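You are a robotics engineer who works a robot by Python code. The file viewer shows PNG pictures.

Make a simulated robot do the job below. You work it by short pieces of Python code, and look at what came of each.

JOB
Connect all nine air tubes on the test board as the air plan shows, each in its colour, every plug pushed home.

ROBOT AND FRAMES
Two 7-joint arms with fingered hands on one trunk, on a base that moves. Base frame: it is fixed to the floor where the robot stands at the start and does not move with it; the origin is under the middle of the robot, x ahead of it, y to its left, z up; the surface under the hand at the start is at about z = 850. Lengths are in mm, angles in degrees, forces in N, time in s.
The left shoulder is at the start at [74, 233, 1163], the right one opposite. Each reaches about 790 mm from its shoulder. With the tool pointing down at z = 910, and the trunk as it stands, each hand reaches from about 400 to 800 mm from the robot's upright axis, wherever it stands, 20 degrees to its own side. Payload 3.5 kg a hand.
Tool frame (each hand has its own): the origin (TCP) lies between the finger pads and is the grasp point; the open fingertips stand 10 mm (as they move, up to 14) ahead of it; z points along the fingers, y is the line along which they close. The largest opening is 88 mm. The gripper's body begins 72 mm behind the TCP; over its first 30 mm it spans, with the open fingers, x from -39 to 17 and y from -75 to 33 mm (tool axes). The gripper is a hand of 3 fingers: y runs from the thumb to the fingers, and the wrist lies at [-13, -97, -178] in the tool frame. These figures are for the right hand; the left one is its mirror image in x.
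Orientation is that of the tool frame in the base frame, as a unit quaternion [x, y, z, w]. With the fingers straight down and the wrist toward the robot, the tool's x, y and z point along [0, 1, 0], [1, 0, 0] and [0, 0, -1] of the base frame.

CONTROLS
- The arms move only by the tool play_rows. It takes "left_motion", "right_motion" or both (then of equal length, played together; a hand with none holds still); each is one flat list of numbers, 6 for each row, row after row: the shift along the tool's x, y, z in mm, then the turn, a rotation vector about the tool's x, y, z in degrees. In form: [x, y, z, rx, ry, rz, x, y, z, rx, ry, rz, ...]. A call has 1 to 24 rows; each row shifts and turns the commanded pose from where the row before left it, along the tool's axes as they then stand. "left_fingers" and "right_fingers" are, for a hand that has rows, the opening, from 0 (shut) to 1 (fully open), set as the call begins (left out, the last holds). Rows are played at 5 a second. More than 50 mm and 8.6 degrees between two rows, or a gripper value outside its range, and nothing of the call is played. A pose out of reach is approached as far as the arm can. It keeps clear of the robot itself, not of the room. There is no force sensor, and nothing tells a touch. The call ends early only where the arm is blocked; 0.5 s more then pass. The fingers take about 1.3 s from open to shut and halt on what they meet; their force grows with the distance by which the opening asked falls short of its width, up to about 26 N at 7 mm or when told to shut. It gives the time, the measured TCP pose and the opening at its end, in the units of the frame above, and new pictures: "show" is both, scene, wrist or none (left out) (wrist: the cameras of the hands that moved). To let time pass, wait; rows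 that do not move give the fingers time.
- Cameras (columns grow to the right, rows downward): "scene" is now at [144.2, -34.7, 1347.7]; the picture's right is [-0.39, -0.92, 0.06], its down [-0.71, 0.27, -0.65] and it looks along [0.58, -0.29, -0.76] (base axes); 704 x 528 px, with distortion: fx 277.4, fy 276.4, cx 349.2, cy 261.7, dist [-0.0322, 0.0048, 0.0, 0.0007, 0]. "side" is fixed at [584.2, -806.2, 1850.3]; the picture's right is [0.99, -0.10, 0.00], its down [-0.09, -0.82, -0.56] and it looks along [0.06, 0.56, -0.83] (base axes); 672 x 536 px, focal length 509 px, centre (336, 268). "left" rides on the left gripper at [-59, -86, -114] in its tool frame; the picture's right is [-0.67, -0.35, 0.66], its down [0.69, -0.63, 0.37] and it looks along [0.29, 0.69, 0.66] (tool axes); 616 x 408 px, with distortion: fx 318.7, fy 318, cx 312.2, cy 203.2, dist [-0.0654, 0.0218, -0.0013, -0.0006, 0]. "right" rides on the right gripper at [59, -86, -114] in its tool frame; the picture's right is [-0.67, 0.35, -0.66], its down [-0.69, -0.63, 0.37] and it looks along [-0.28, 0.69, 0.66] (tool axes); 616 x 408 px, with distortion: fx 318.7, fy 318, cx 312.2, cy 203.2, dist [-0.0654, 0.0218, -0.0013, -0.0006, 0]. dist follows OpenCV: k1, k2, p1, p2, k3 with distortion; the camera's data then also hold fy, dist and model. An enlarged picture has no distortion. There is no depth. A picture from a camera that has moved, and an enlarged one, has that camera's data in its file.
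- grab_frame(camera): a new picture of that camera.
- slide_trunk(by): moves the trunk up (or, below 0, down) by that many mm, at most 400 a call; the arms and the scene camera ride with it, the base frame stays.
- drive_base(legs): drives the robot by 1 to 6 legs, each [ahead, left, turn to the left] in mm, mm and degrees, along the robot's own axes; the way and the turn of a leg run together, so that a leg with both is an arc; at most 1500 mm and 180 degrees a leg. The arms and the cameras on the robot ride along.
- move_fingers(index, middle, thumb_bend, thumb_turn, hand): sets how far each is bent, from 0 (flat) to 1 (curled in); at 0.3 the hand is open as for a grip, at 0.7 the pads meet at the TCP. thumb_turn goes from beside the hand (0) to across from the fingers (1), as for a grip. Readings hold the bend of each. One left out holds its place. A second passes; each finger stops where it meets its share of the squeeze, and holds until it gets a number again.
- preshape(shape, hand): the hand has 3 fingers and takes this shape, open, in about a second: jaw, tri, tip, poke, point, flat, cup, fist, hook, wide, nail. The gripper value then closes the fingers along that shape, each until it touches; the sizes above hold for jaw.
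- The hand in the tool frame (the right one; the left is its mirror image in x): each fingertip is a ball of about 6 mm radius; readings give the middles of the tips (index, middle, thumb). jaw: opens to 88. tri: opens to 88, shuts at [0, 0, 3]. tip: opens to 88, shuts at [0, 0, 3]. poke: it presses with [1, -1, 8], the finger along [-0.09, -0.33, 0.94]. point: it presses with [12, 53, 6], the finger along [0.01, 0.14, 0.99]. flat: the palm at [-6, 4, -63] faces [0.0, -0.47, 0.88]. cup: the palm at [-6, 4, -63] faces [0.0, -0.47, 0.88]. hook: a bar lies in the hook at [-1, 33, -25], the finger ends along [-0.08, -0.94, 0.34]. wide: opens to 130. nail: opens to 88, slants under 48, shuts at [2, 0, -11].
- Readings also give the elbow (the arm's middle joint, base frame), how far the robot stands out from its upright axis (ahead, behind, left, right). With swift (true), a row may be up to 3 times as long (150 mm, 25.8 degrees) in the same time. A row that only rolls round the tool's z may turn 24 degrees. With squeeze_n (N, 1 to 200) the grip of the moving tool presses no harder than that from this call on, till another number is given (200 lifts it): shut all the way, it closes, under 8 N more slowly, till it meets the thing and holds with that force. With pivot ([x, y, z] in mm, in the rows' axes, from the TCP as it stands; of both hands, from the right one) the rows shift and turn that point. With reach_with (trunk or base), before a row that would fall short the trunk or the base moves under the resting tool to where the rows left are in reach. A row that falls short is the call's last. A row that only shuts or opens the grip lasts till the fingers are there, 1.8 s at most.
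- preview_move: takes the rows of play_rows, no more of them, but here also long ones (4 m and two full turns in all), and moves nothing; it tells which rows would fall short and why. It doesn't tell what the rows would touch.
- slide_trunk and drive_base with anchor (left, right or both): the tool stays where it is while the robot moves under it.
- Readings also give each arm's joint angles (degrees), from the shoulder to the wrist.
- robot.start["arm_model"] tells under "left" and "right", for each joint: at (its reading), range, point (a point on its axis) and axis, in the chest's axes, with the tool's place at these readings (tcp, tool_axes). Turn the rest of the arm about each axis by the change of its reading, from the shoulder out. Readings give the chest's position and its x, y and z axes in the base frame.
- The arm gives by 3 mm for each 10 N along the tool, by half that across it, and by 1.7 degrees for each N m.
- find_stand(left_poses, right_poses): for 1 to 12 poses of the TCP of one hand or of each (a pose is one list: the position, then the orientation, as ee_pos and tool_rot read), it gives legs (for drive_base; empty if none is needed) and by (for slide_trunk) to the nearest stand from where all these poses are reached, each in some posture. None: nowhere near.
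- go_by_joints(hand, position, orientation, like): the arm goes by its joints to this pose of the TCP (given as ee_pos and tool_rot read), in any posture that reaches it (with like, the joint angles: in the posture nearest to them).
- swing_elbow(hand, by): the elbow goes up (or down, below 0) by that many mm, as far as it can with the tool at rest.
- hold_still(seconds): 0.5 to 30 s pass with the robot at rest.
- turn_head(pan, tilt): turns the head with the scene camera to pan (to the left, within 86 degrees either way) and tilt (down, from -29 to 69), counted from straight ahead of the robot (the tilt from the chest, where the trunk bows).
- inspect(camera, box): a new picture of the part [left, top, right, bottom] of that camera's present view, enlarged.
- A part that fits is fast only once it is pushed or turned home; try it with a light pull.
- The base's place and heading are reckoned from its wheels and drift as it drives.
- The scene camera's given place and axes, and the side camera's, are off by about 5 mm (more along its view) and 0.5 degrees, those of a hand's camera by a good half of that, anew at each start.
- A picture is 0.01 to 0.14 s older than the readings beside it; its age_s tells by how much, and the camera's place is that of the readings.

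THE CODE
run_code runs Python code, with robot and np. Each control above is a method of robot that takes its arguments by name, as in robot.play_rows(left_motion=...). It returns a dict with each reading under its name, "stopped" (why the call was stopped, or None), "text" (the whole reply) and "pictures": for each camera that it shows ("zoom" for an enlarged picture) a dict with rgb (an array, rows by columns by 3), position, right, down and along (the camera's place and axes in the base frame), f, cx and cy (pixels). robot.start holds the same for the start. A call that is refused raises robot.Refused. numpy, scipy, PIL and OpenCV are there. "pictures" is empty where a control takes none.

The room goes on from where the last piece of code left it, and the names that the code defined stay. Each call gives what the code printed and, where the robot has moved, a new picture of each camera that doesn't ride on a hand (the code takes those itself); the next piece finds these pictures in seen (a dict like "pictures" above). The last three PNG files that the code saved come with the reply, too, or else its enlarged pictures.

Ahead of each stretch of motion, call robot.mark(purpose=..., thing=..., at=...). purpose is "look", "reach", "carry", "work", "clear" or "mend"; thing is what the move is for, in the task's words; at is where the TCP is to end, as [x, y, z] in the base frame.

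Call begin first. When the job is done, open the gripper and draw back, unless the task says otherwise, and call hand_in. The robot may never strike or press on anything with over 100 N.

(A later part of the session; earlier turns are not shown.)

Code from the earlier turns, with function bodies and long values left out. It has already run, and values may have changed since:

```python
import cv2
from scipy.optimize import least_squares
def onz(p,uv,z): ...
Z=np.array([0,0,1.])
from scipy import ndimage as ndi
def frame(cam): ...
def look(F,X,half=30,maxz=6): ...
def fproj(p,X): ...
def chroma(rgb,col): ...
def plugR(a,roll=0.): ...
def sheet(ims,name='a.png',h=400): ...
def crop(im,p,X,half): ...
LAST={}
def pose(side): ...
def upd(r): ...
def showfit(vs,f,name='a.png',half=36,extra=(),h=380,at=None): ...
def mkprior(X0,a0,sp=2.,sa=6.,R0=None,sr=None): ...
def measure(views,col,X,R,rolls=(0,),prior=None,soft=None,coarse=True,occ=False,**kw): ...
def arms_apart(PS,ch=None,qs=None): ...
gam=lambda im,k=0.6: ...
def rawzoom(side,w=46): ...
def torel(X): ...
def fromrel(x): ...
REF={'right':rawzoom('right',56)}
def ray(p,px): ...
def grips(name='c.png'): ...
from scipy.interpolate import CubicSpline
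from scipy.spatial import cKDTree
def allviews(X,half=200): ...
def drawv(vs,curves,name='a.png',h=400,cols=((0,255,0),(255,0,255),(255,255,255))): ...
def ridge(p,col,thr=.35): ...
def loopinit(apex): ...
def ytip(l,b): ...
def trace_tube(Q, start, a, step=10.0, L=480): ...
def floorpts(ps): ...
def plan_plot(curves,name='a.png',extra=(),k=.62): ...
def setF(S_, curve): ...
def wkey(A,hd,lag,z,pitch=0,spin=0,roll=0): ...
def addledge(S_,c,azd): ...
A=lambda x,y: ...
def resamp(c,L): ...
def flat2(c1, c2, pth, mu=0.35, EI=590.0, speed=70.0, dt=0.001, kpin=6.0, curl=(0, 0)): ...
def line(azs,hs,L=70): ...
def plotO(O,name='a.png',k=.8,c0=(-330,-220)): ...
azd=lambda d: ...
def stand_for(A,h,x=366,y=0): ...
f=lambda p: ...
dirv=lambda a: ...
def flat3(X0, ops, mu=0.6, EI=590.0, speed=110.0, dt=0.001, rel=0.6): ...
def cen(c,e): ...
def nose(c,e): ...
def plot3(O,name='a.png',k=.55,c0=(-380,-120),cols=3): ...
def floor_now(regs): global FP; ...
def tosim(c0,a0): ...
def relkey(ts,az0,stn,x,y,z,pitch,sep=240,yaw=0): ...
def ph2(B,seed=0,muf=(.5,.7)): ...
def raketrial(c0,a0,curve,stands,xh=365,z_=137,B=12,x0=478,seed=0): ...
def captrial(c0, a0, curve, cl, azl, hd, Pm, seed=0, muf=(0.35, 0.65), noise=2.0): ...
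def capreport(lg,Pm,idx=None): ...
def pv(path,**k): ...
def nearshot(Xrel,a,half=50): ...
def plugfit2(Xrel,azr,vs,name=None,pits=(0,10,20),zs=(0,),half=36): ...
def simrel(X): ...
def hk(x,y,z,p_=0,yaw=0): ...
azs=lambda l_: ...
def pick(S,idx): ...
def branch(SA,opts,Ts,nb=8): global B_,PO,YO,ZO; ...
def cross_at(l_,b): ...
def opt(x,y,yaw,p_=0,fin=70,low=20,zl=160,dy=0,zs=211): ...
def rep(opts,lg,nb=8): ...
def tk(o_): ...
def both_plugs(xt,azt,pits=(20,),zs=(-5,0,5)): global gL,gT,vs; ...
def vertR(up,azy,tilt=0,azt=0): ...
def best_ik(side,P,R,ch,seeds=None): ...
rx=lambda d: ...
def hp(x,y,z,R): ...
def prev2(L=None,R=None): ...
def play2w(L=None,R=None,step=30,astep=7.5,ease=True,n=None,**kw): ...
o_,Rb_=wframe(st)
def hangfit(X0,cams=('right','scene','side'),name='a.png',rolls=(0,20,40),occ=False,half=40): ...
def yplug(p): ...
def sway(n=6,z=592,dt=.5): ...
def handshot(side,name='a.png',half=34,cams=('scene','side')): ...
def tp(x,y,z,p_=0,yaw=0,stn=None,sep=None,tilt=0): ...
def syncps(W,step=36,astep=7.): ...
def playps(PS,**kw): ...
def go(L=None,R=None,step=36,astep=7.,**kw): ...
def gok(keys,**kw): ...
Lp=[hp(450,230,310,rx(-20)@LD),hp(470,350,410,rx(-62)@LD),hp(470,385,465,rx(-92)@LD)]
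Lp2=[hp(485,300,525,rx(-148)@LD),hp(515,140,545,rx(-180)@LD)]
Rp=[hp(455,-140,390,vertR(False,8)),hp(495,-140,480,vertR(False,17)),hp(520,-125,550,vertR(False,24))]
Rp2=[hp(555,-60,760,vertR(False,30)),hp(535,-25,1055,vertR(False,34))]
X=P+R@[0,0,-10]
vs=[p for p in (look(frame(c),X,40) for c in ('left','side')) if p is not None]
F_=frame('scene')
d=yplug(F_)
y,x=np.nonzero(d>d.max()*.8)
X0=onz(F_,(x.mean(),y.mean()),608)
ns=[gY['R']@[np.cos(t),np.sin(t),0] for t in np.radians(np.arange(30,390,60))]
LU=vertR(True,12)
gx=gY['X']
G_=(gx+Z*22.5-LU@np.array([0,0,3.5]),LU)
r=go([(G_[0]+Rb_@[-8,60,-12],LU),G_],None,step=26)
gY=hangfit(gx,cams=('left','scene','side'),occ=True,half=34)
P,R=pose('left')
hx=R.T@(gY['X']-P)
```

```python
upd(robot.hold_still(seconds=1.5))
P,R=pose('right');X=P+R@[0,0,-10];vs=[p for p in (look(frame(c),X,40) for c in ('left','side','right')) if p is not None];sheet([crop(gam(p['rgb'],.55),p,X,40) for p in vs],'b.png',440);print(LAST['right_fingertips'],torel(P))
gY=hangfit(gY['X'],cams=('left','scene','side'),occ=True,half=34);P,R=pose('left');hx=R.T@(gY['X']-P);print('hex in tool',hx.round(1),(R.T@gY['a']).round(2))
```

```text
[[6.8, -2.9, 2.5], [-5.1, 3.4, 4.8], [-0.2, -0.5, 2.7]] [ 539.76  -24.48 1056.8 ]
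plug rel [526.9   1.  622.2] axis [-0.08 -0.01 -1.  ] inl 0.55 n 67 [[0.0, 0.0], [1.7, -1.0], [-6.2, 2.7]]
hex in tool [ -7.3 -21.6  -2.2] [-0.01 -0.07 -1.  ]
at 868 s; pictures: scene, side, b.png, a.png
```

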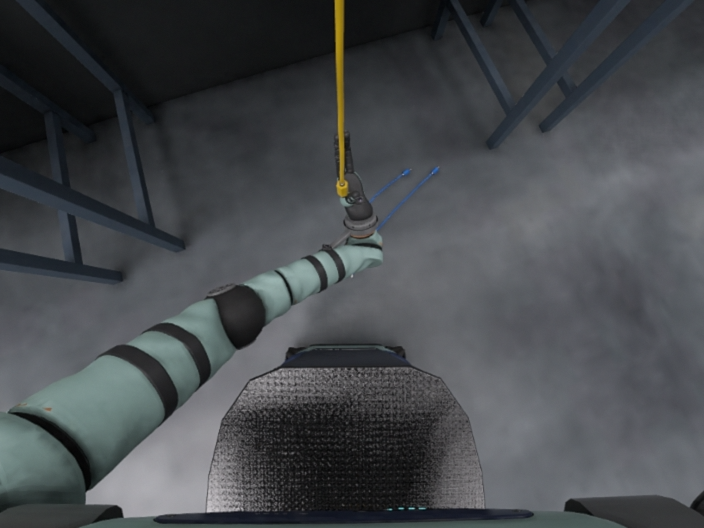

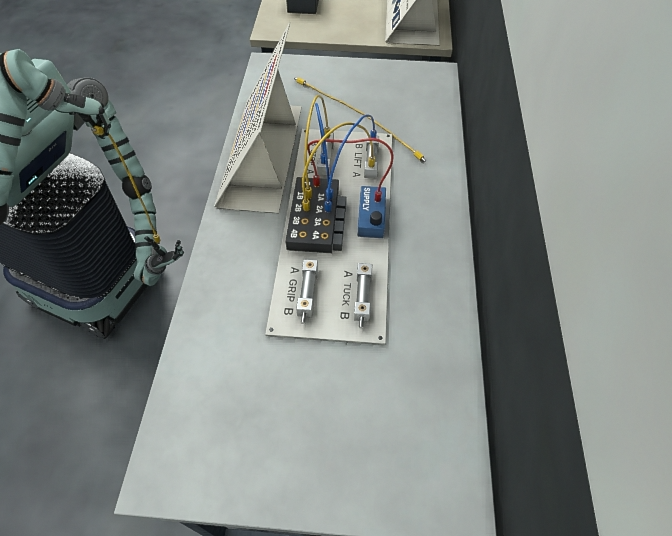

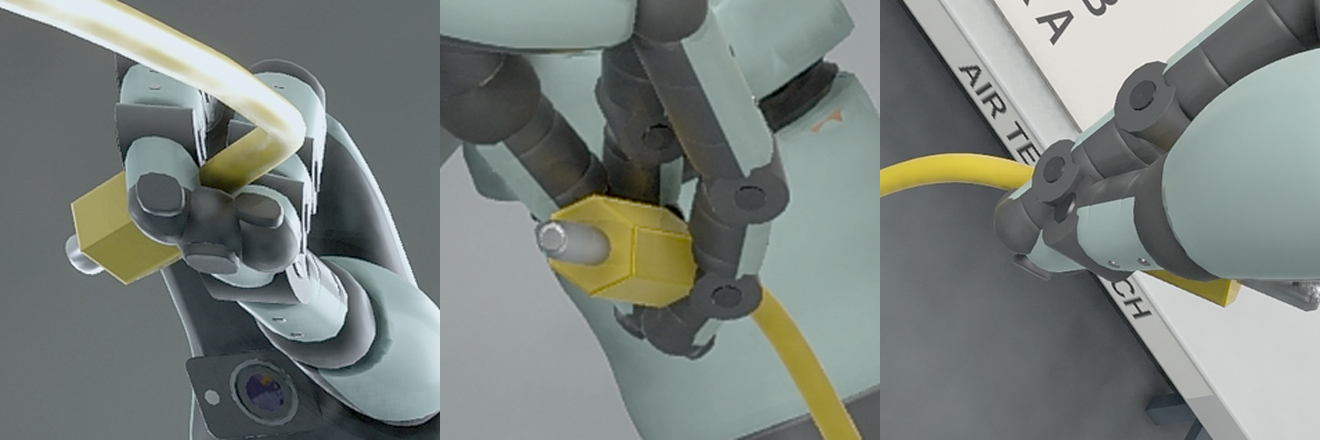

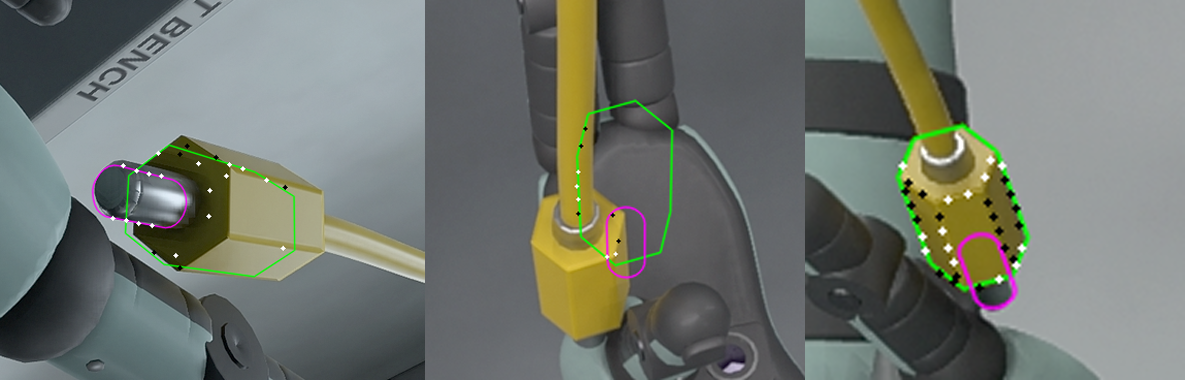

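```python
def hang0(cams,Xg):
    Ls=[]
    for c in cams:
        p=look(frame(c),Xg,60);ch=cv2.GaussianBlur(chroma(p['rgb'],'y'),(0,0),1.);d=ndi.distance_transform_edt(ch>.25);y,x=np.nonzero(d>d.max()*.85);Ls.append((p['position'],ray(p,(x.mean(),y.mean()))))
    A_=sum(np.eye(3)-np.outer(d,d)/(d@d) for o,d in Ls);b=sum((np.eye(3)-np.outer(d,d)/(d@d))@o for o,d in Ls);return np.linalg.solve(A_,b)
upd(robot.hold_still(seconds=1.0));print(LAST['right_fingertips'])
X0=hang0(('scene','side','left'),fromrel([522,6,620]));print(torel(X0));gY=hangfit(X0,cams=('left','scene','side'),occ=True,half=34);P,R=pose('left');hx=R.T@(gY['X']-P);print('hex in tool',hx.round(1),(R.T@gY['a']).round(2))
```

```text
[[6.8, -2.9, 2.5], [-6.0, 2.4, 4.1], [-0.2, -0.5, 2.7]]
Traceback (most recent call last):
  File "code531", line 8, in <module>
    X0=hang0(('scene','side','left'),fromrel([522,6,620]));print(torel(X0));gY=hangfit(X0,cams=('left','scene','side'),occ=True,half=34);P,R=pose('left');hx=R.T@(gY['X']-P);print('hex in tool',hx.round(1),(R.T@gY['a']).round(2))
  File "code531", line 6, in hang0
    A_=sum(np.eye(3)-np.outer(d,d)/(d@d) for o,d in Ls);b=sum((np.eye(3)-np.outer(d,d)/(d@d))@o for o,d in Ls);return np.linalg.solve(A_,b)
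  File "code531", line 6, in <genexpr>
    A_=sum(np.eye(3)-np.outer(d,d)/(d@d) for o,d in Ls);b=sum((np.eye(3)-np.outer(d,d)/(d@d))@o for o,d in Ls);return np.linalg.solve(A_,b)
                                    ~^~
TypeError: unsupported operand type(s) for @: 'tuple' and 'tuple'
at 871 s; pictures: scene, side, 3141_zoom.png, 3143_zoom.png, 3145_zoom.png
```

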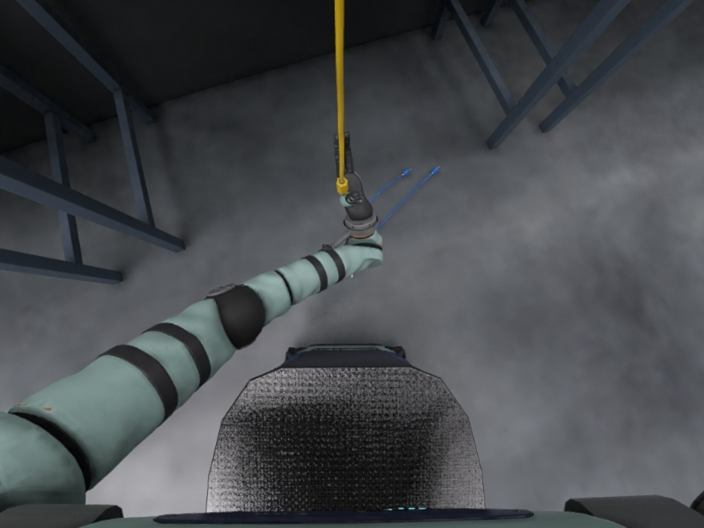

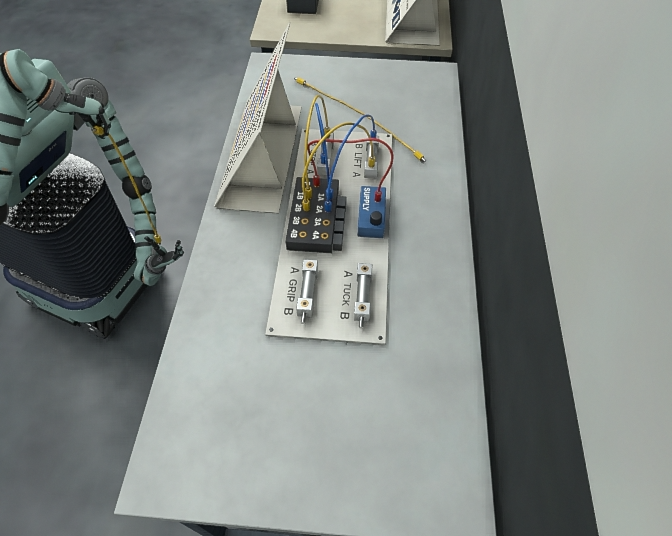

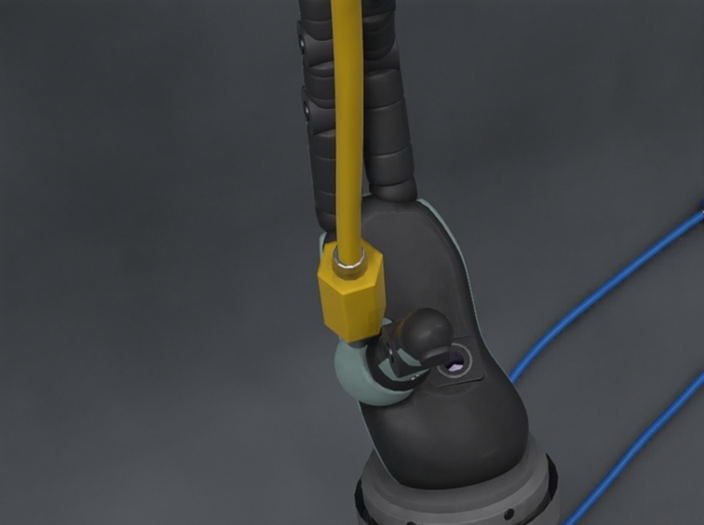

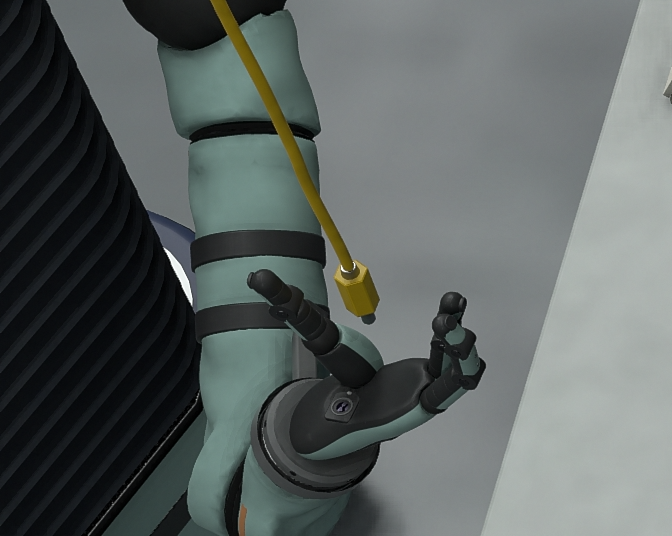

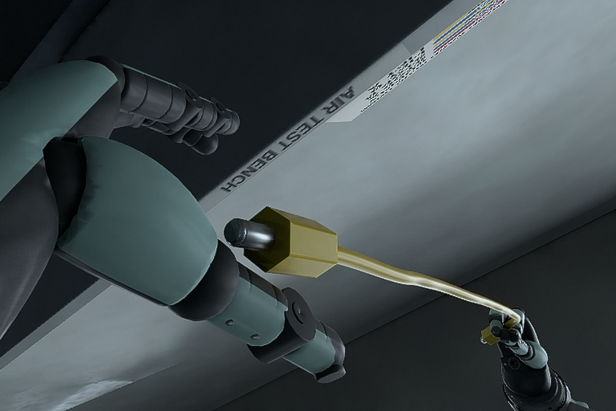

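```python
def hang0(cams,Xg):
    Ls=[]
    for c in cams:
        p=look(frame(c),Xg,60);ch=cv2.GaussianBlur(chroma(p['rgb'],'y'),(0,0),1.);d=ndi.distance_transform_edt(ch>.25);y,x=np.nonzero(d>d.max()*.85);Ls.append(ray(p,(x.mean(),y.mean())))
    A_=sum(np.eye(3)-np.outer(d,d)/(d@d) for o,d in Ls);b=sum((np.eye(3)-np.outer(d,d)/(d@d))@o for o,d in Ls);return np.linalg.solve(A_,b)
X0=hang0(('scene','side','left'),fromrel([522,6,620]));print(torel(X0));gY=hangfit(X0,cams=('left','scene','side'),occ=True,half=34);P,R=pose('left');hx=R.T@(gY['X']-P);print('hex in tool',hx.round(1),(R.T@gY['a']).round(2))
```

```text
[531.31   9.52 608.1 ]
plug rel [534.   11.1 611.3] axis [-0.01 -0.03 -1.  ] inl 0.73 n 93 [[0.0, 0.0], [0.0, -0.6], [-4.8, 3.9]]
hex in tool [-15.8 -12.6 -13. ] [ 0.02 -0.01 -1.  ]
at 872 s; pictures: a.png
```

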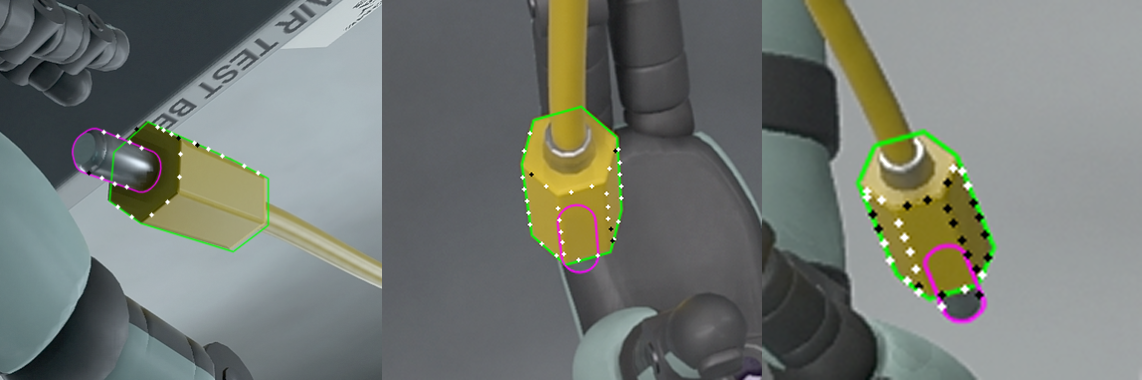

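```python
d=(hx-[0,0,-20.5])/3;r=upd(robot.play_rows(left_motion=[*map(float,d),0,0,0]*3+[0]*6*3,left_fingers=0.2,squeeze_n=12));print(LAST['left_grip_width'],LAST['left_bend'],LAST['left_fingertips'],LAST['right_fingertips'])
handshot('left')
```

```text
19.3 [0.63, 0.62, 0.61, 1.0] [[-7.1, 14.7, 2.4], [7.7, 15.2, 3.1], [0.2, -15.4, 2.1]] [[6.8, -2.9, 2.5], [-6.0, 2.4, 4.1], [-0.2, -0.5, 2.7]]
at 874 s; pictures: scene, side, a.png
```

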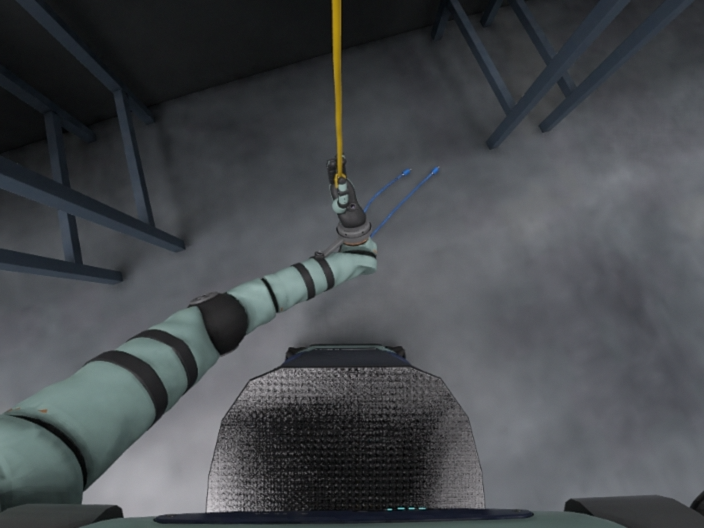

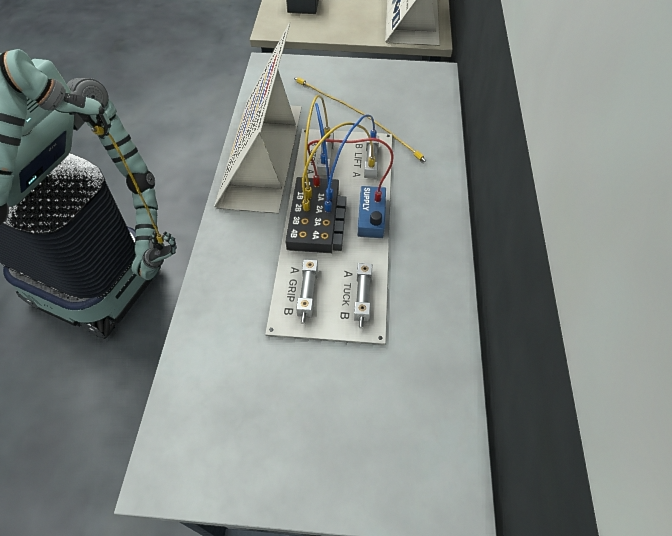

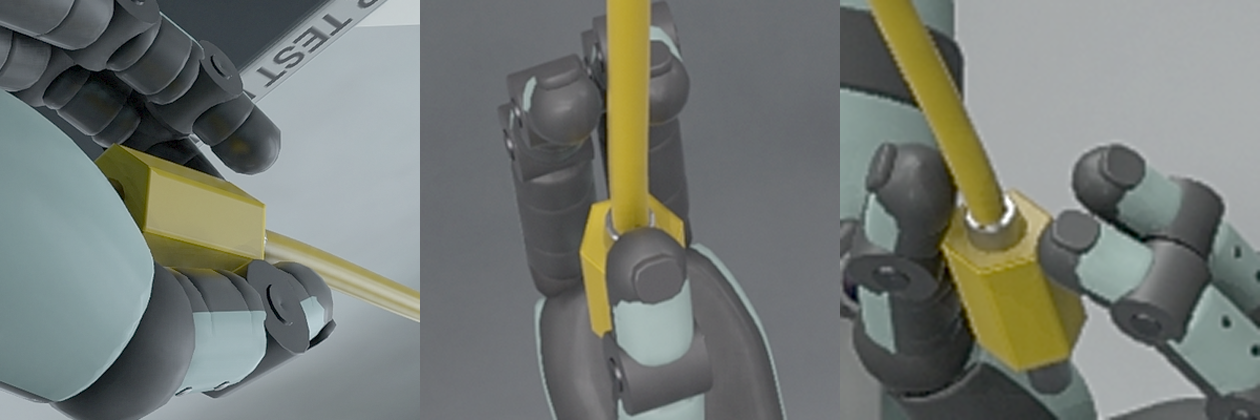

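```python
r=upd(robot.play_rows(left_motion=[0,0,1.5,0,0,0]+[0]*6*4,left_fingers=0.04));print(LAST['left_grip_width'],LAST['left_bend'],LAST['left_fingertips'])
handshot('left')
```

```text
3.7 [0.68, 0.71, 0.72, 1.0] [[-7.0, 7.8, 3.2], [7.2, 4.6, 2.1], [-0.4, -5.1, 1.9]]
at 876 s; pictures: scene, side, a.png
```

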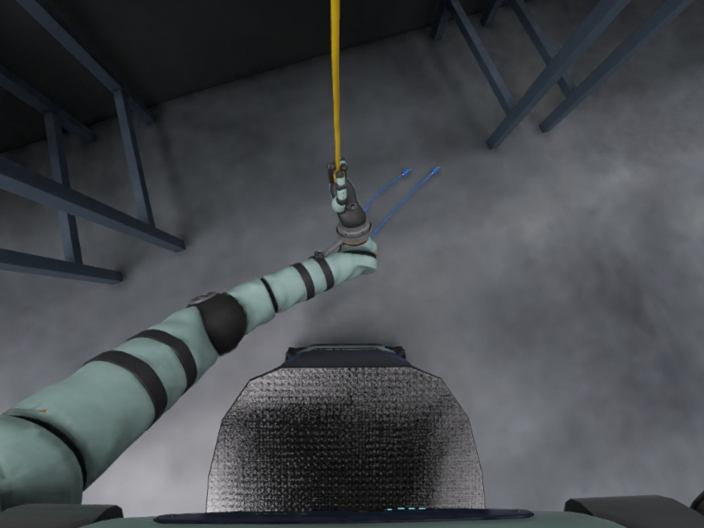

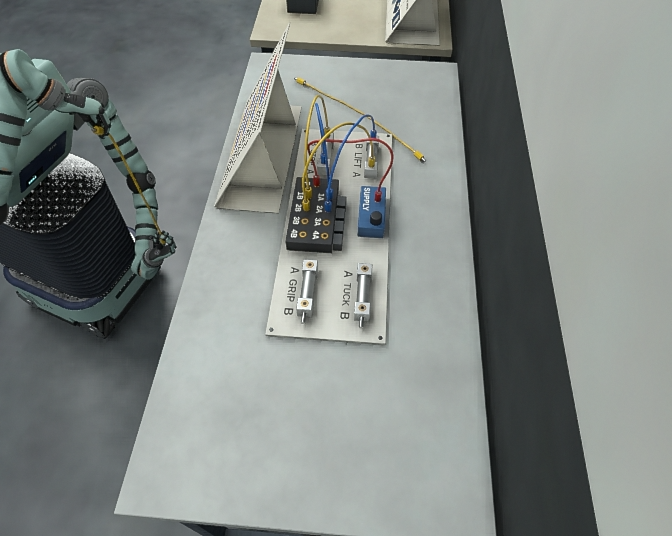

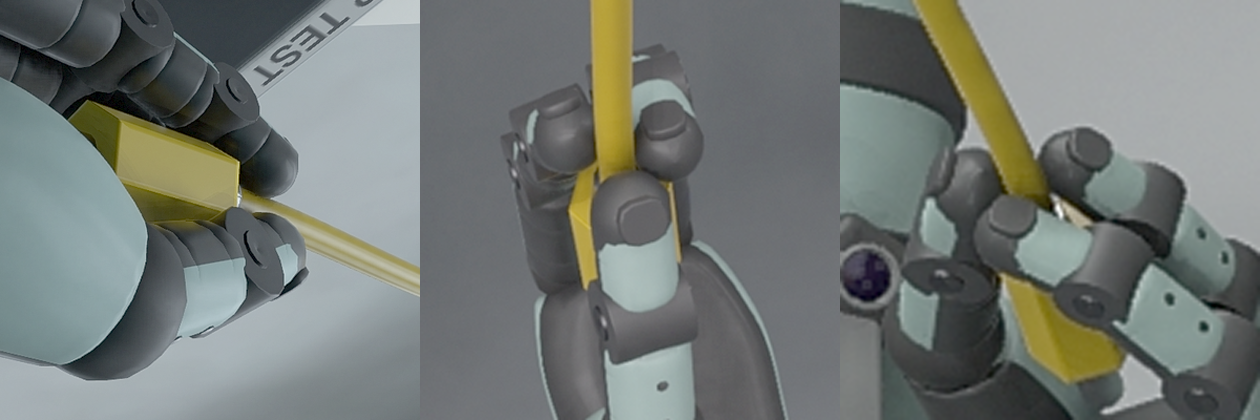

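```python
REF['left']=rawzoom('left',56);LD=vertR(False,-12);RD=vertR(False,10)
Lp=[hp(525,85,635,rx(-150)@LD),hp(510,165,615,rx(-98)@LD),hp(505,165,605,rx(-48)@LD),hp(535,130,660,vertR(False,-20)),hp(545,85,760,vertR(False,-26)),hp(540,45,880,vertR(False,-30)),hp(525,15,1000,vertR(False,-30)),hp(520,0,1052,vertR(False,-30))]
Rp=[hp(540,-40,1000,vertR(False,33)),hp(550,-65,860,vertR(False,31)),hp(550,-95,740,vertR(False,28)),hp(535,-130,640,vertR(False,20)),hp(505,-165,605,rx(48)@RD),hp(500,-165,600,rx(98)@RD),hp(512,-80,628,rx(150)@RD),hp(521,-8,640,rx(178)@RD)]
PS=syncps({'left':Lp,'right':Rp},42,7.6);print(len(PS['left']),np.round([np.linalg.norm(a[0]-b[0]) for a,b in zip(PS['left'],PS['right'])][::4]),np.linalg.norm(pose('left')[0]-pose('right')[0]),arms_apart(PS));print(prev2(Lp[:4],Rp[:4]));print(prev2(Lp,Rp))
```

```text
56 [422. 395. 369. 345. 316. 298. 270. 262. 284. 307. 338. 370. 381. 403.] 424.34991457522403 171.14703725594856
every row is in reach
every row is in reach
at 876 s; pictures: scene, side, 3175_zoom.png
```

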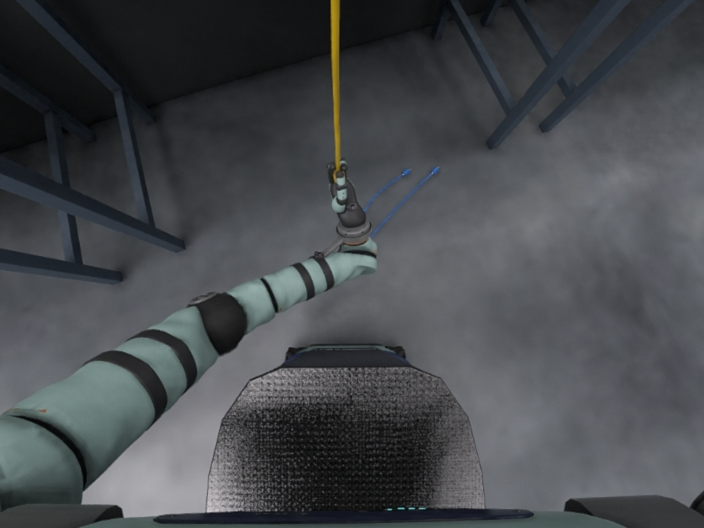

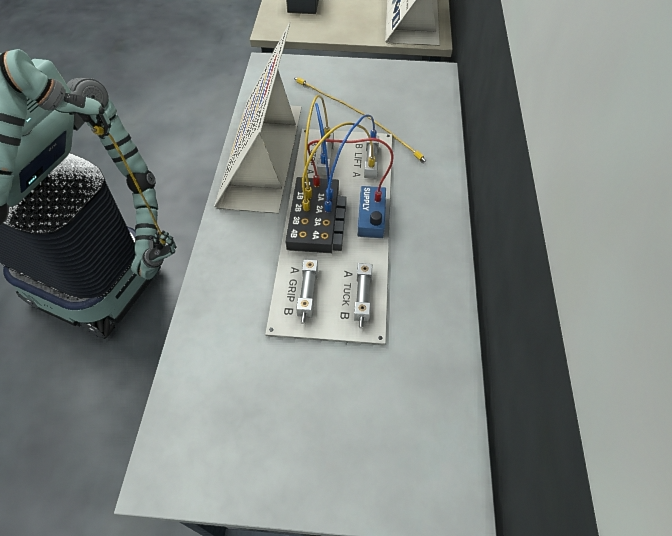

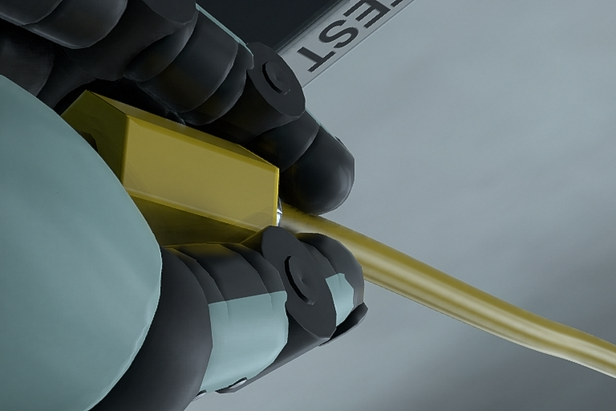

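```python
robot.mark(purpose='mend',thing='yellow tube',at=Lp[3][0].round().tolist())
r=go(Lp[:4],Rp[:4],step=42,astep=7.6);grips('c.png')
HEXC={'left':np.array([0,3.,3]),'right':np.array([2,8.,-4])};LLEN=425
def loopfit(vs,x0=None,verbose=True):
    E={s_:pose(s_)[0]+pose(s_)[1]@HEXC[s_] for s_ in HEXC};n=11;s=np.linspace(0,1,n);ss=np.linspace(0,1,61);D=[]
    for p in vs:
        q,w=ridge(p,'y');D.append((p,cKDTree(q) if len(q)>10 else None,q))
    x=x0.copy();x[0]=E['left'];x[-1]=E['right']
    for scl in (25,10,4,1.5):
      for it in range(3):
        c=CubicSpline(s,x)(ss);M=[]
        for p,tr_,q in D:
            if tr_ is None: continue
            u_=fproj(p,c);dep=(c-p['position'])@p['along'];k=dep/p['f'];H_,W_=p['rgb'].shape[:2];d,i=tr_.query(u_);tg=np.gradient(u_,axis=0);nn=np.c_[-tg[:,1],tg[:,0]]/(np.linalg.norm(tg,axis=1)[:,None]+1e-9)
            ok=(dep>30)&(u_[:,0]>2)&(u_[:,0]<W_-2)&(u_[:,1]>2)&(u_[:,1]<H_-2)&(d*k<3*scl)&(ss>.03)&(ss<.97)&(np.abs(((q[i]-u_)*np.c_[nn[:,1],-nn[:,0]]).sum(1))*k<max(2,scl))
            M.append((p,ok,q[i],nn,k*{'side':.15,'scene':.5}.get(p['cam'],1)))
        def res(y):
            X=x.copy();X[1:-1]=y.reshape(-1,3);c=CubicSpline(s,X)(ss);o=np.concatenate([(((fproj(p,c)-q)*nn).sum(1)*k)[ok] for p,ok,q,nn,k in M]);o=np.sign(o)*scl*np.sqrt(np.log1p((o/scl)**2))
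            l=np.linalg.norm(np.diff(c[::3],axis=0),axis=1);return np.r_[o,(l-LLEN/20)*.4,np.diff(X,4,axis=0).ravel()*.05,np.minimum(0,c[:,2]+2)]
        x[1:-1]=least_squares(res,x[1:-1].ravel(),max_nfev=8).x.reshape(-1,3)
    c=CubicSpline(s,x)(ss);r_=torel(c)
    if verbose: print('loop (robot frame):',[r_[i].round().astype(int).tolist() for i in (0,10,20,25,30,35,40,50,60)],'lowest',r_[r_[:,2].argmin()].round(),'len %.0f'%np.linalg.norm(np.diff(c,axis=0),axis=1).sum(),'seen',[int(m[1].sum()) for m in M])
    return c,x
vs=allviews(fromrel([535,0,580]),200);LC,LX=loopfit(vs,loopinit(fromrel([545,0,505])));drawv(vs,[LC],'a.png')
```

```text
left 29 rows t 884.4 tcp rel [535.4 130.7 664.2] miss [0.6 0.4 1.2] 0.5 deg grip 4.4 q [  77   65  -43  137   79 -103   94] elbow [383. 448. 788.]
right 29 rows t 884.4 tcp rel [ 533.4 -130.9  643. ] miss [-1.8 -0.1  0. ] 0.2 deg grip 0.2 q [  66   60  -34  137   76 -107   89] elbow [ 366. -439.  739.]
left 4.4 [0.68, 0.68, 0.68, 1.0] [[-7.7, 7.6, 3.6], [8.3, 7.7, 2.4], [0.5, -7.8, 2.0]]
right 0.2 [0.72, 0.7, 0.7, 1.0] [[5.4, -3.3, 2.2], [-8.9, 1.7, 5.4], [-1.0, -0.9, 3.1]]
loop (robot frame): [[538, 130, 661], [494, 84, 615], [475, 36, 561], [487, 9, 536], [503, -21, 516], [520, -55, 506], [535, -88, 512], [540, -105, 576], [540, -126, 647]] lowest [523. -62. 506.] len 458 seen [30, 16, 16, 2]
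at 888 s; pictures: scene, side, c.png, a.png
```

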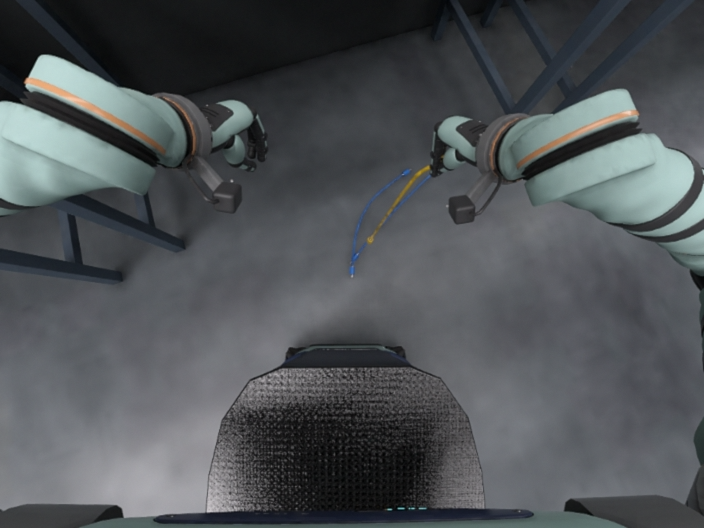

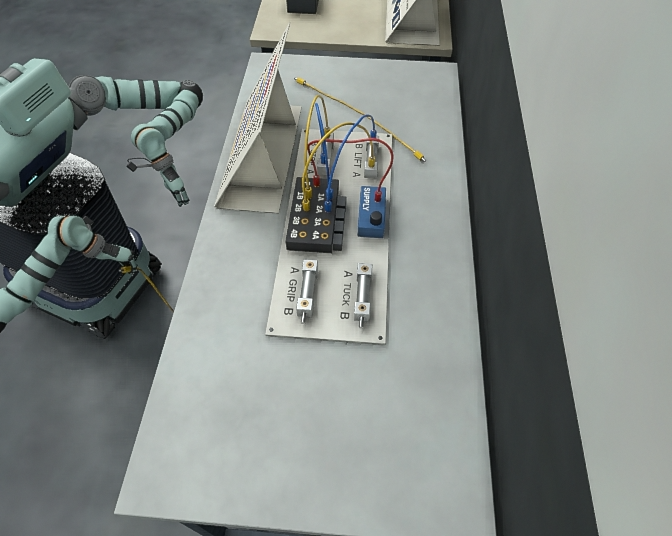

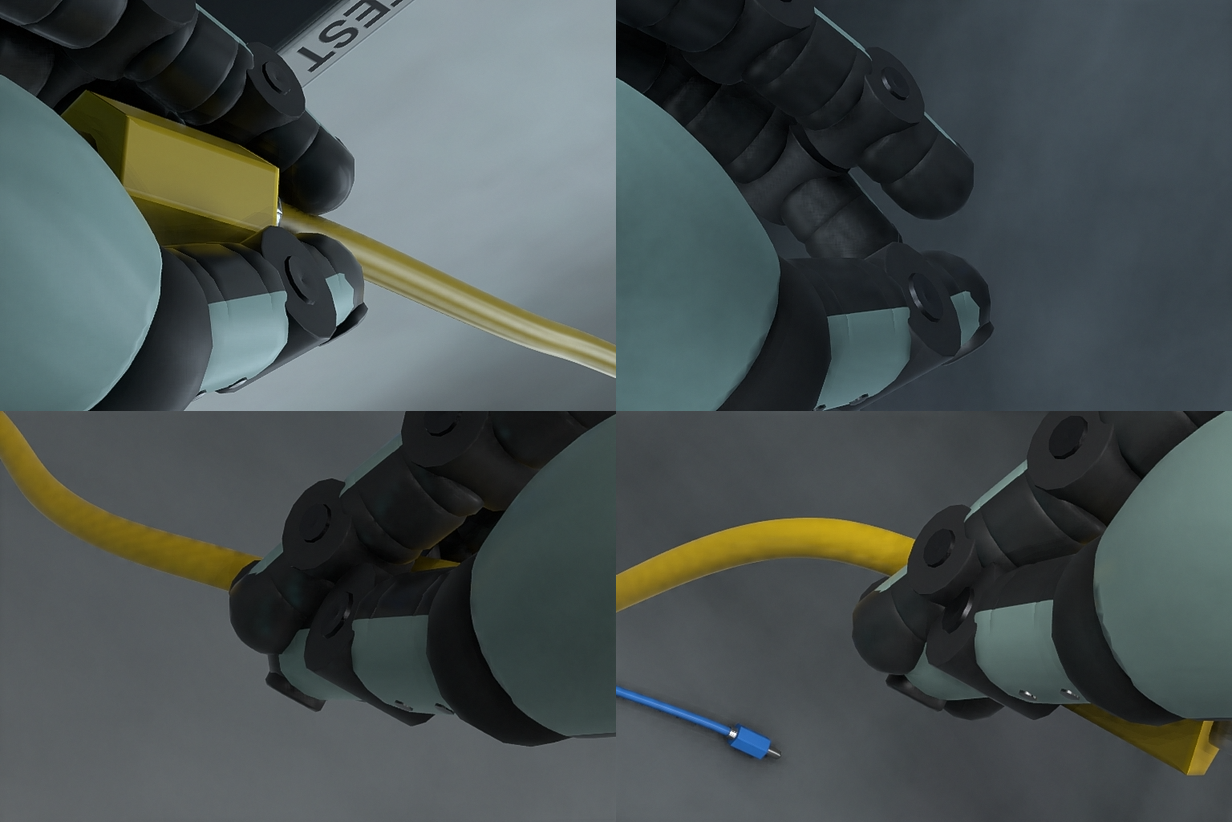

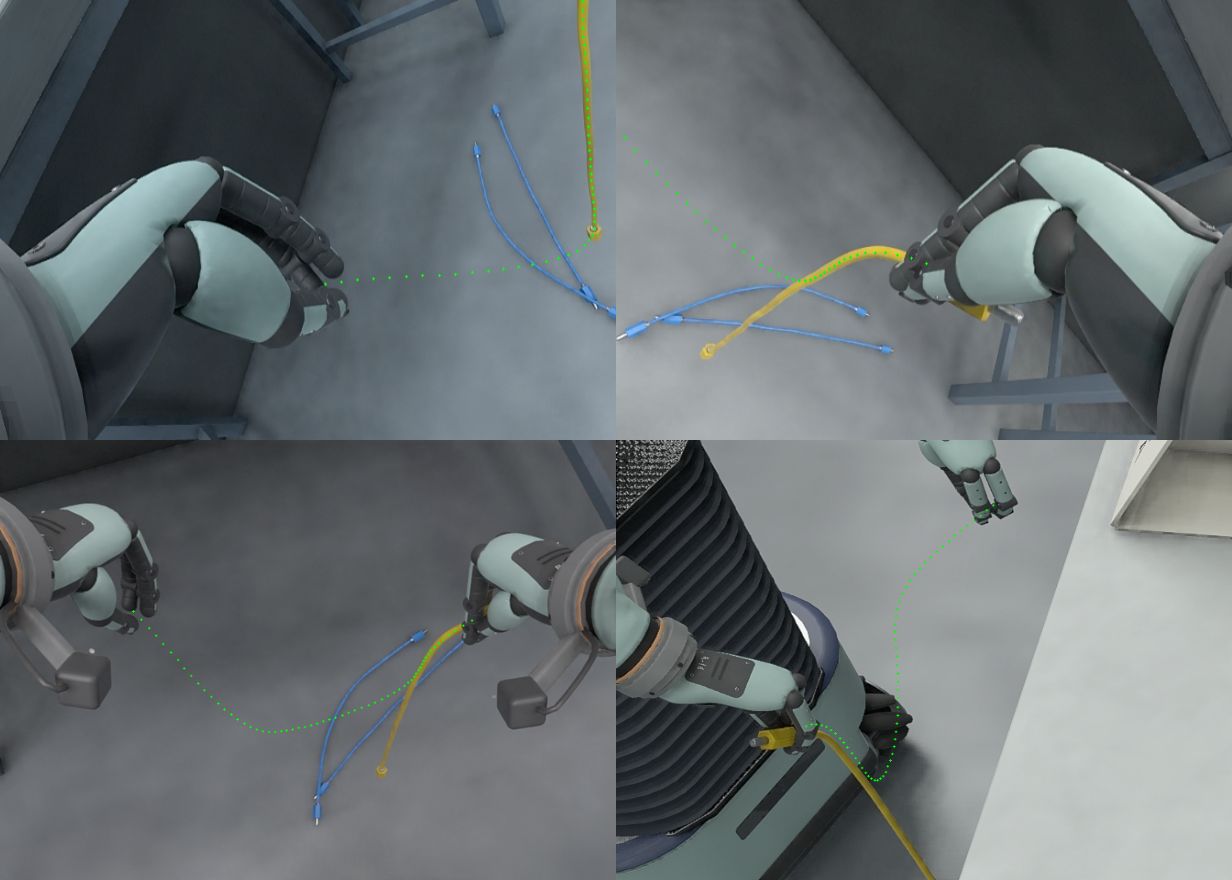

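```python
P,R=pose('right');vs=[p for p in (look(frame(c),P+R@[-5,0,-10],48) for c in ('right','side','scene','left')) if p is not None];print([p['cam'] for p in vs]);sheet([crop(gam(p['rgb'],.55),p,P+R@[-5,0,-10],48) for p in vs],'b.png',440)
best=None
for e0 in ((.65,.65,.35),(.8,.5,.3),(.6,.7,.45),(.75,.6,.1)):
    e0=np.array(e0)/np.linalg.norm(e0)
    for c0_ in ((-12,-5,-14),(-16,-8,-16),(-14,-6,-9)):
        X=P+R@c0_;g=measure(vs[:2],'y',X,plugR(-R@e0,0),rolls=(0,20,40),prior=mkprior(X,-R@e0,5,12),soft=[0,3.],occ=True)
        if g.get('score',0)>(best or {}).get('score',0): best=g
g=best;print('hex',(R.T@(g['X']-P)).round(1),'exit',(-R.T@g['a']).round(2),g['inl'],g['n']);showfit([dict(p,rgb=gam(p['rgb'],.6)) for p in vs[:2]],g,'a.png',h=440,half=44)
```

```text
['right', 'side', 'scene']
hex [-14.    2.1 -17.7] exit [0.67 0.26 0.69] 0.6226415094339622 53
at 890 s; pictures: b.png, a.png
```

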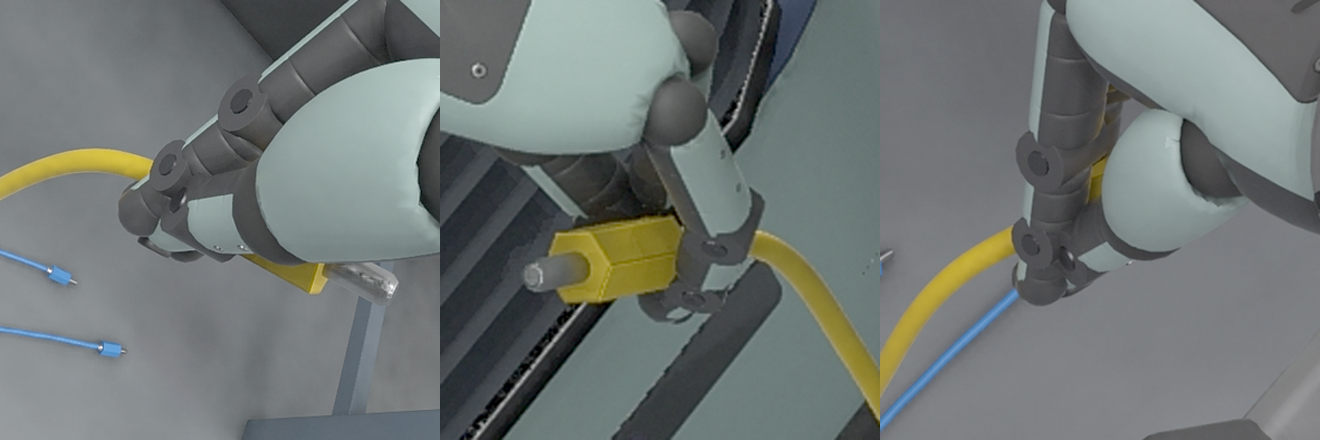

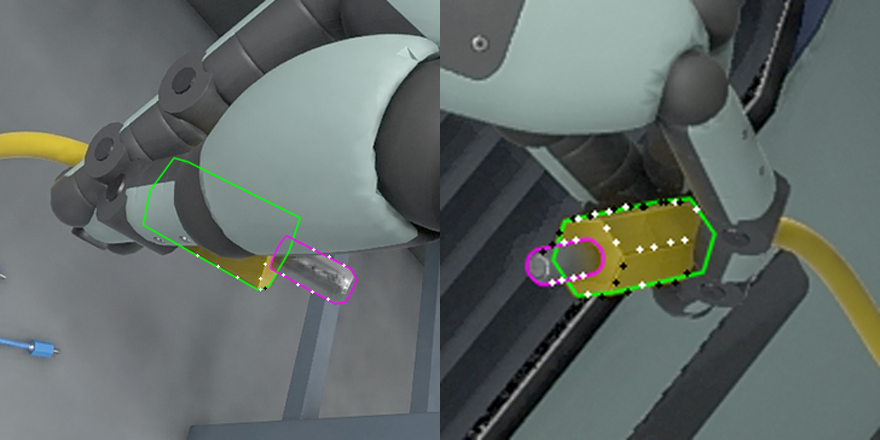

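```python
Rp=[hp(548,-100,740,vertR(False,28)),hp(550,-70,860,vertR(False,31)),hp(540,-40,990,vertR(False,33)),hp(535,-25,1055,vertR(False,34))]
Lp=[hp(510,200,610,rx(-48)@LD),hp(505,220,580,rx(-98)@LD),hp(515,175,580,rx(-148)@LD),hp(527,105,595,LU)]
robot.mark(purpose='mend',thing='yellow tube',at=Lp[-1][0].round().tolist())
r=go(Lp,Rp,step=40,astep=7.6,left_fingers=0.75);upd(robot.hold_still(seconds=2.5));print(LAST['right_fingertips'])
X0=hang0(('scene','side'),fromrel([534,11,611]));print(torel(X0));gY=hangfit(X0,cams=('left','scene','side'),occ=True,half=34)
```

```text
left 29 rows t 897.9 tcp rel [525.9 103.6 591.8] miss [-1.6 -0.8 -0.2] 0.4 deg grip 66.6 q [ 50  15 -56  59  15 126  81] elbow [285. 260. 580.]
right 29 rows t 897.9 tcp rel [ 536.6  -25.7 1058.3] miss [ 1.1 -1.3  0.3] 0.6 deg grip 0.2 q [ 145   50  -45   88  142 -134   92] elbow [ 436. -296. 1042.]
[[5.4, -3.3, 2.2], [-8.9, 1.7, 5.4], [-0.9, 1.1, 2.9]]
[526.46  10.18 607.92]
plug rel [527.9  11.8 623.5] axis [-0.   -0.03 -1.  ] inl 0.53 n 64 [[0.0, 0.0], [4.9, 3.9], [-11.2, -2.3]]
at 904 s; pictures: scene, side, a.png
```

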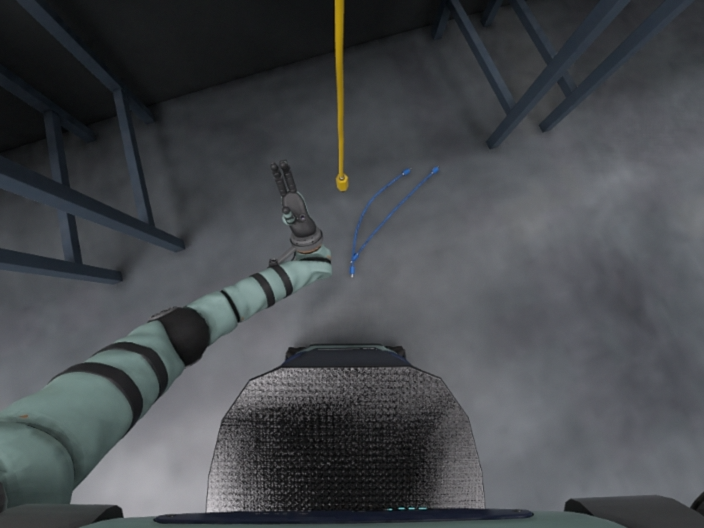

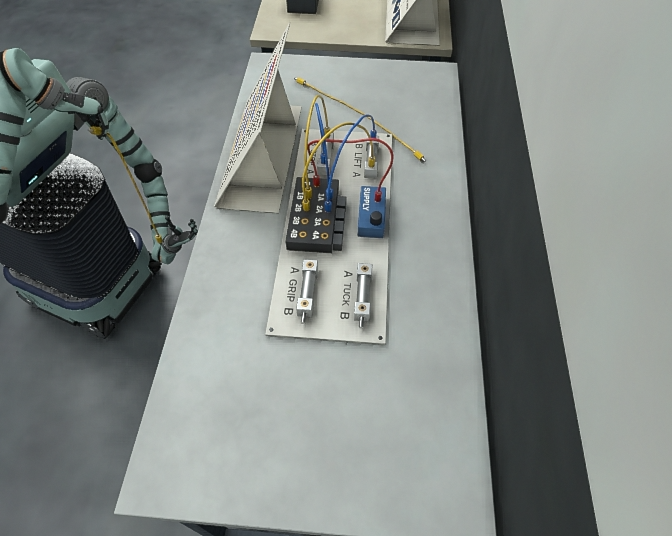

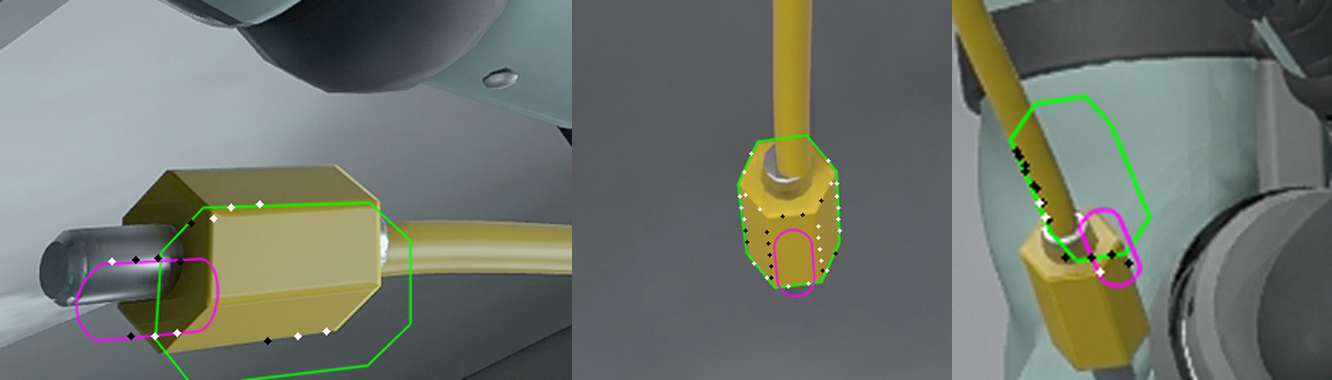

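```python
X0=hang0(('scene','side','left'),fromrel([534,11,611]));print(torel(X0));gY=hangfit(X0,cams=('left','scene','side'),occ=True,half=34)
if gY['inl']>.6 and np.abs(gY['off']).max()<8:
    gx=gY['X'];G_=(gx+Z*23.5-LU@np.array([0,0,3.]),LU);robot.mark(purpose='reach',thing='yellow tube',at=G_[0].round().tolist())
    r=go([G_],None,step=22);gY=hangfit(gx,cams=('left','scene','side'),occ=True,half=34);P,R=pose('left');hx=R.T@(gY['X']-P);print('hex in tool',hx.round(1),(R.T@gY['a']).round(2))
```

```text
[524.13   7.36 611.91]
plug rel [526.5   3.2 615.6] axis [-0.04 -0.04 -1.  ] inl 0.66 n 83 [[0.0, 0.0], [-1.7, 0.9], [-3.6, 3.8]]
left 8 rows t 911.8 tcp rel [527.    2.2 635.1] miss [ 0.  -1.1 -1. ] 0.4 deg grip 66.6 q [ 55   2 -56  55  15 120  75] elbow [296. 191. 592.]
plug rel [531.4  12.8 618.5] axis [-0.05 -0.01 -1.  ] inl 0.55 n 84 [[0.0, 0.0], [2.1, -11.4], [-4.7, 3.5]]
hex in tool [ -9.3   6.6 -16.6] [ 0.   -0.05 -1.  ]
at 912 s; pictures: scene, side, a.png
```

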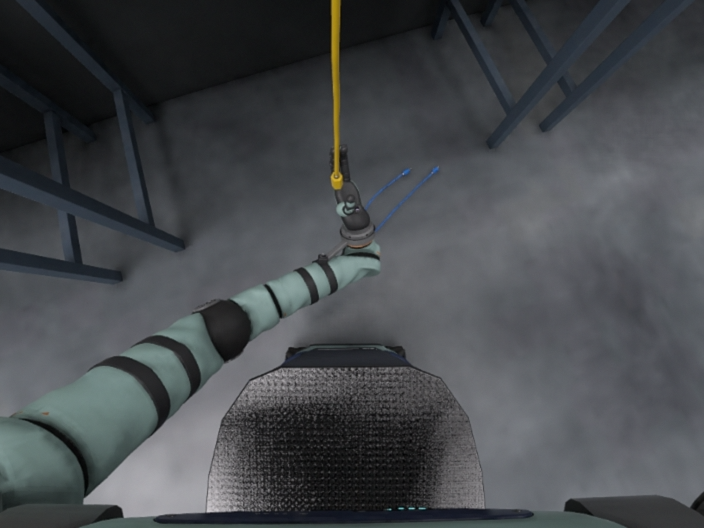

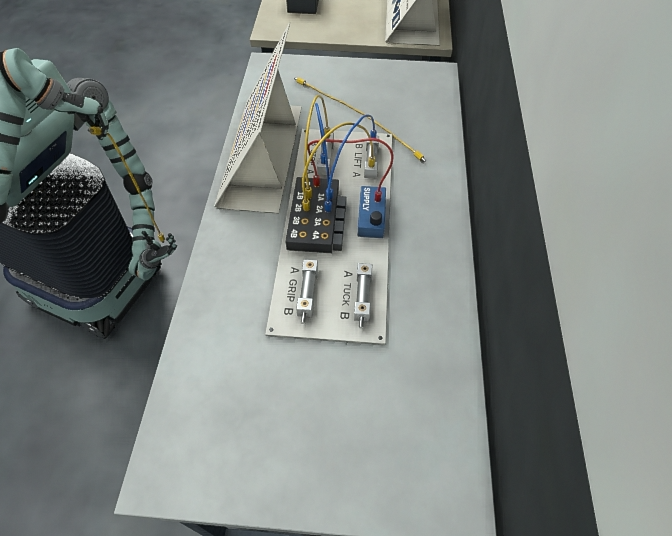

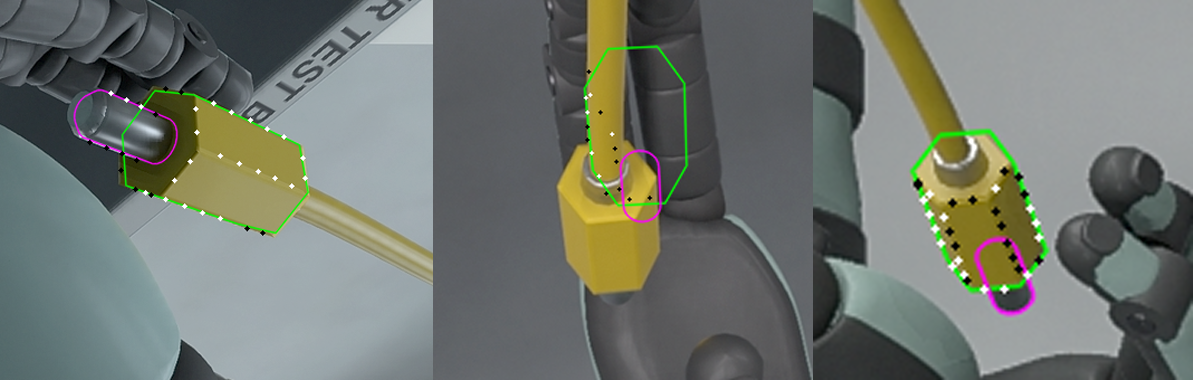

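```python
sw_=sway(4,z=616);print(LAST['right_fingertips'],LAST['right_bend'],torel(pose('right')[0]))
P,R=pose('right');X=P+R@[0,0,-10];vs=[p for p in (look(frame(c),X,44) for c in ('left','side','right')) if p is not None];sheet([crop(gam(p['rgb'],.55),p,X,44) for p in vs],'b.png',440)
X0=hang0(('scene','side','left'),fromrel([530,15,615]));gY=hangfit(X0,cams=('left','scene','side'),occ=True,half=34);P,R=pose('left');hx=R.T@(gY['X']-P);print('hex in tool',hx.round(1),(R.T@gY['a']).round(2))
```

```text
915.0 [[528.2, 6.9], [529.9, 14.9], [528.1, 7.6], [529.7, 14.2]] mean [529.   10.9] sd [0.8 3.7]
[[5.4, -3.3, 2.2], [-8.9, 1.7, 5.4], [-0.9, 1.1, 2.9]] [0.72, 0.7, 0.7, 1.0] [ 536.56  -26.12 1058.3 ]
plug rel [527.1  12.7 608.8] axis [-0.04 -0.02 -1.  ] inl 0.60 n 87 [[0.0, 0.0], [-1.9, -3.2], [-4.9, -0.1]]
hex in tool [ -9.9   2.4 -26.2] [ 0.02 -0.04 -1.  ]
at 915 s; pictures: scene, side, b.png, a.png
```

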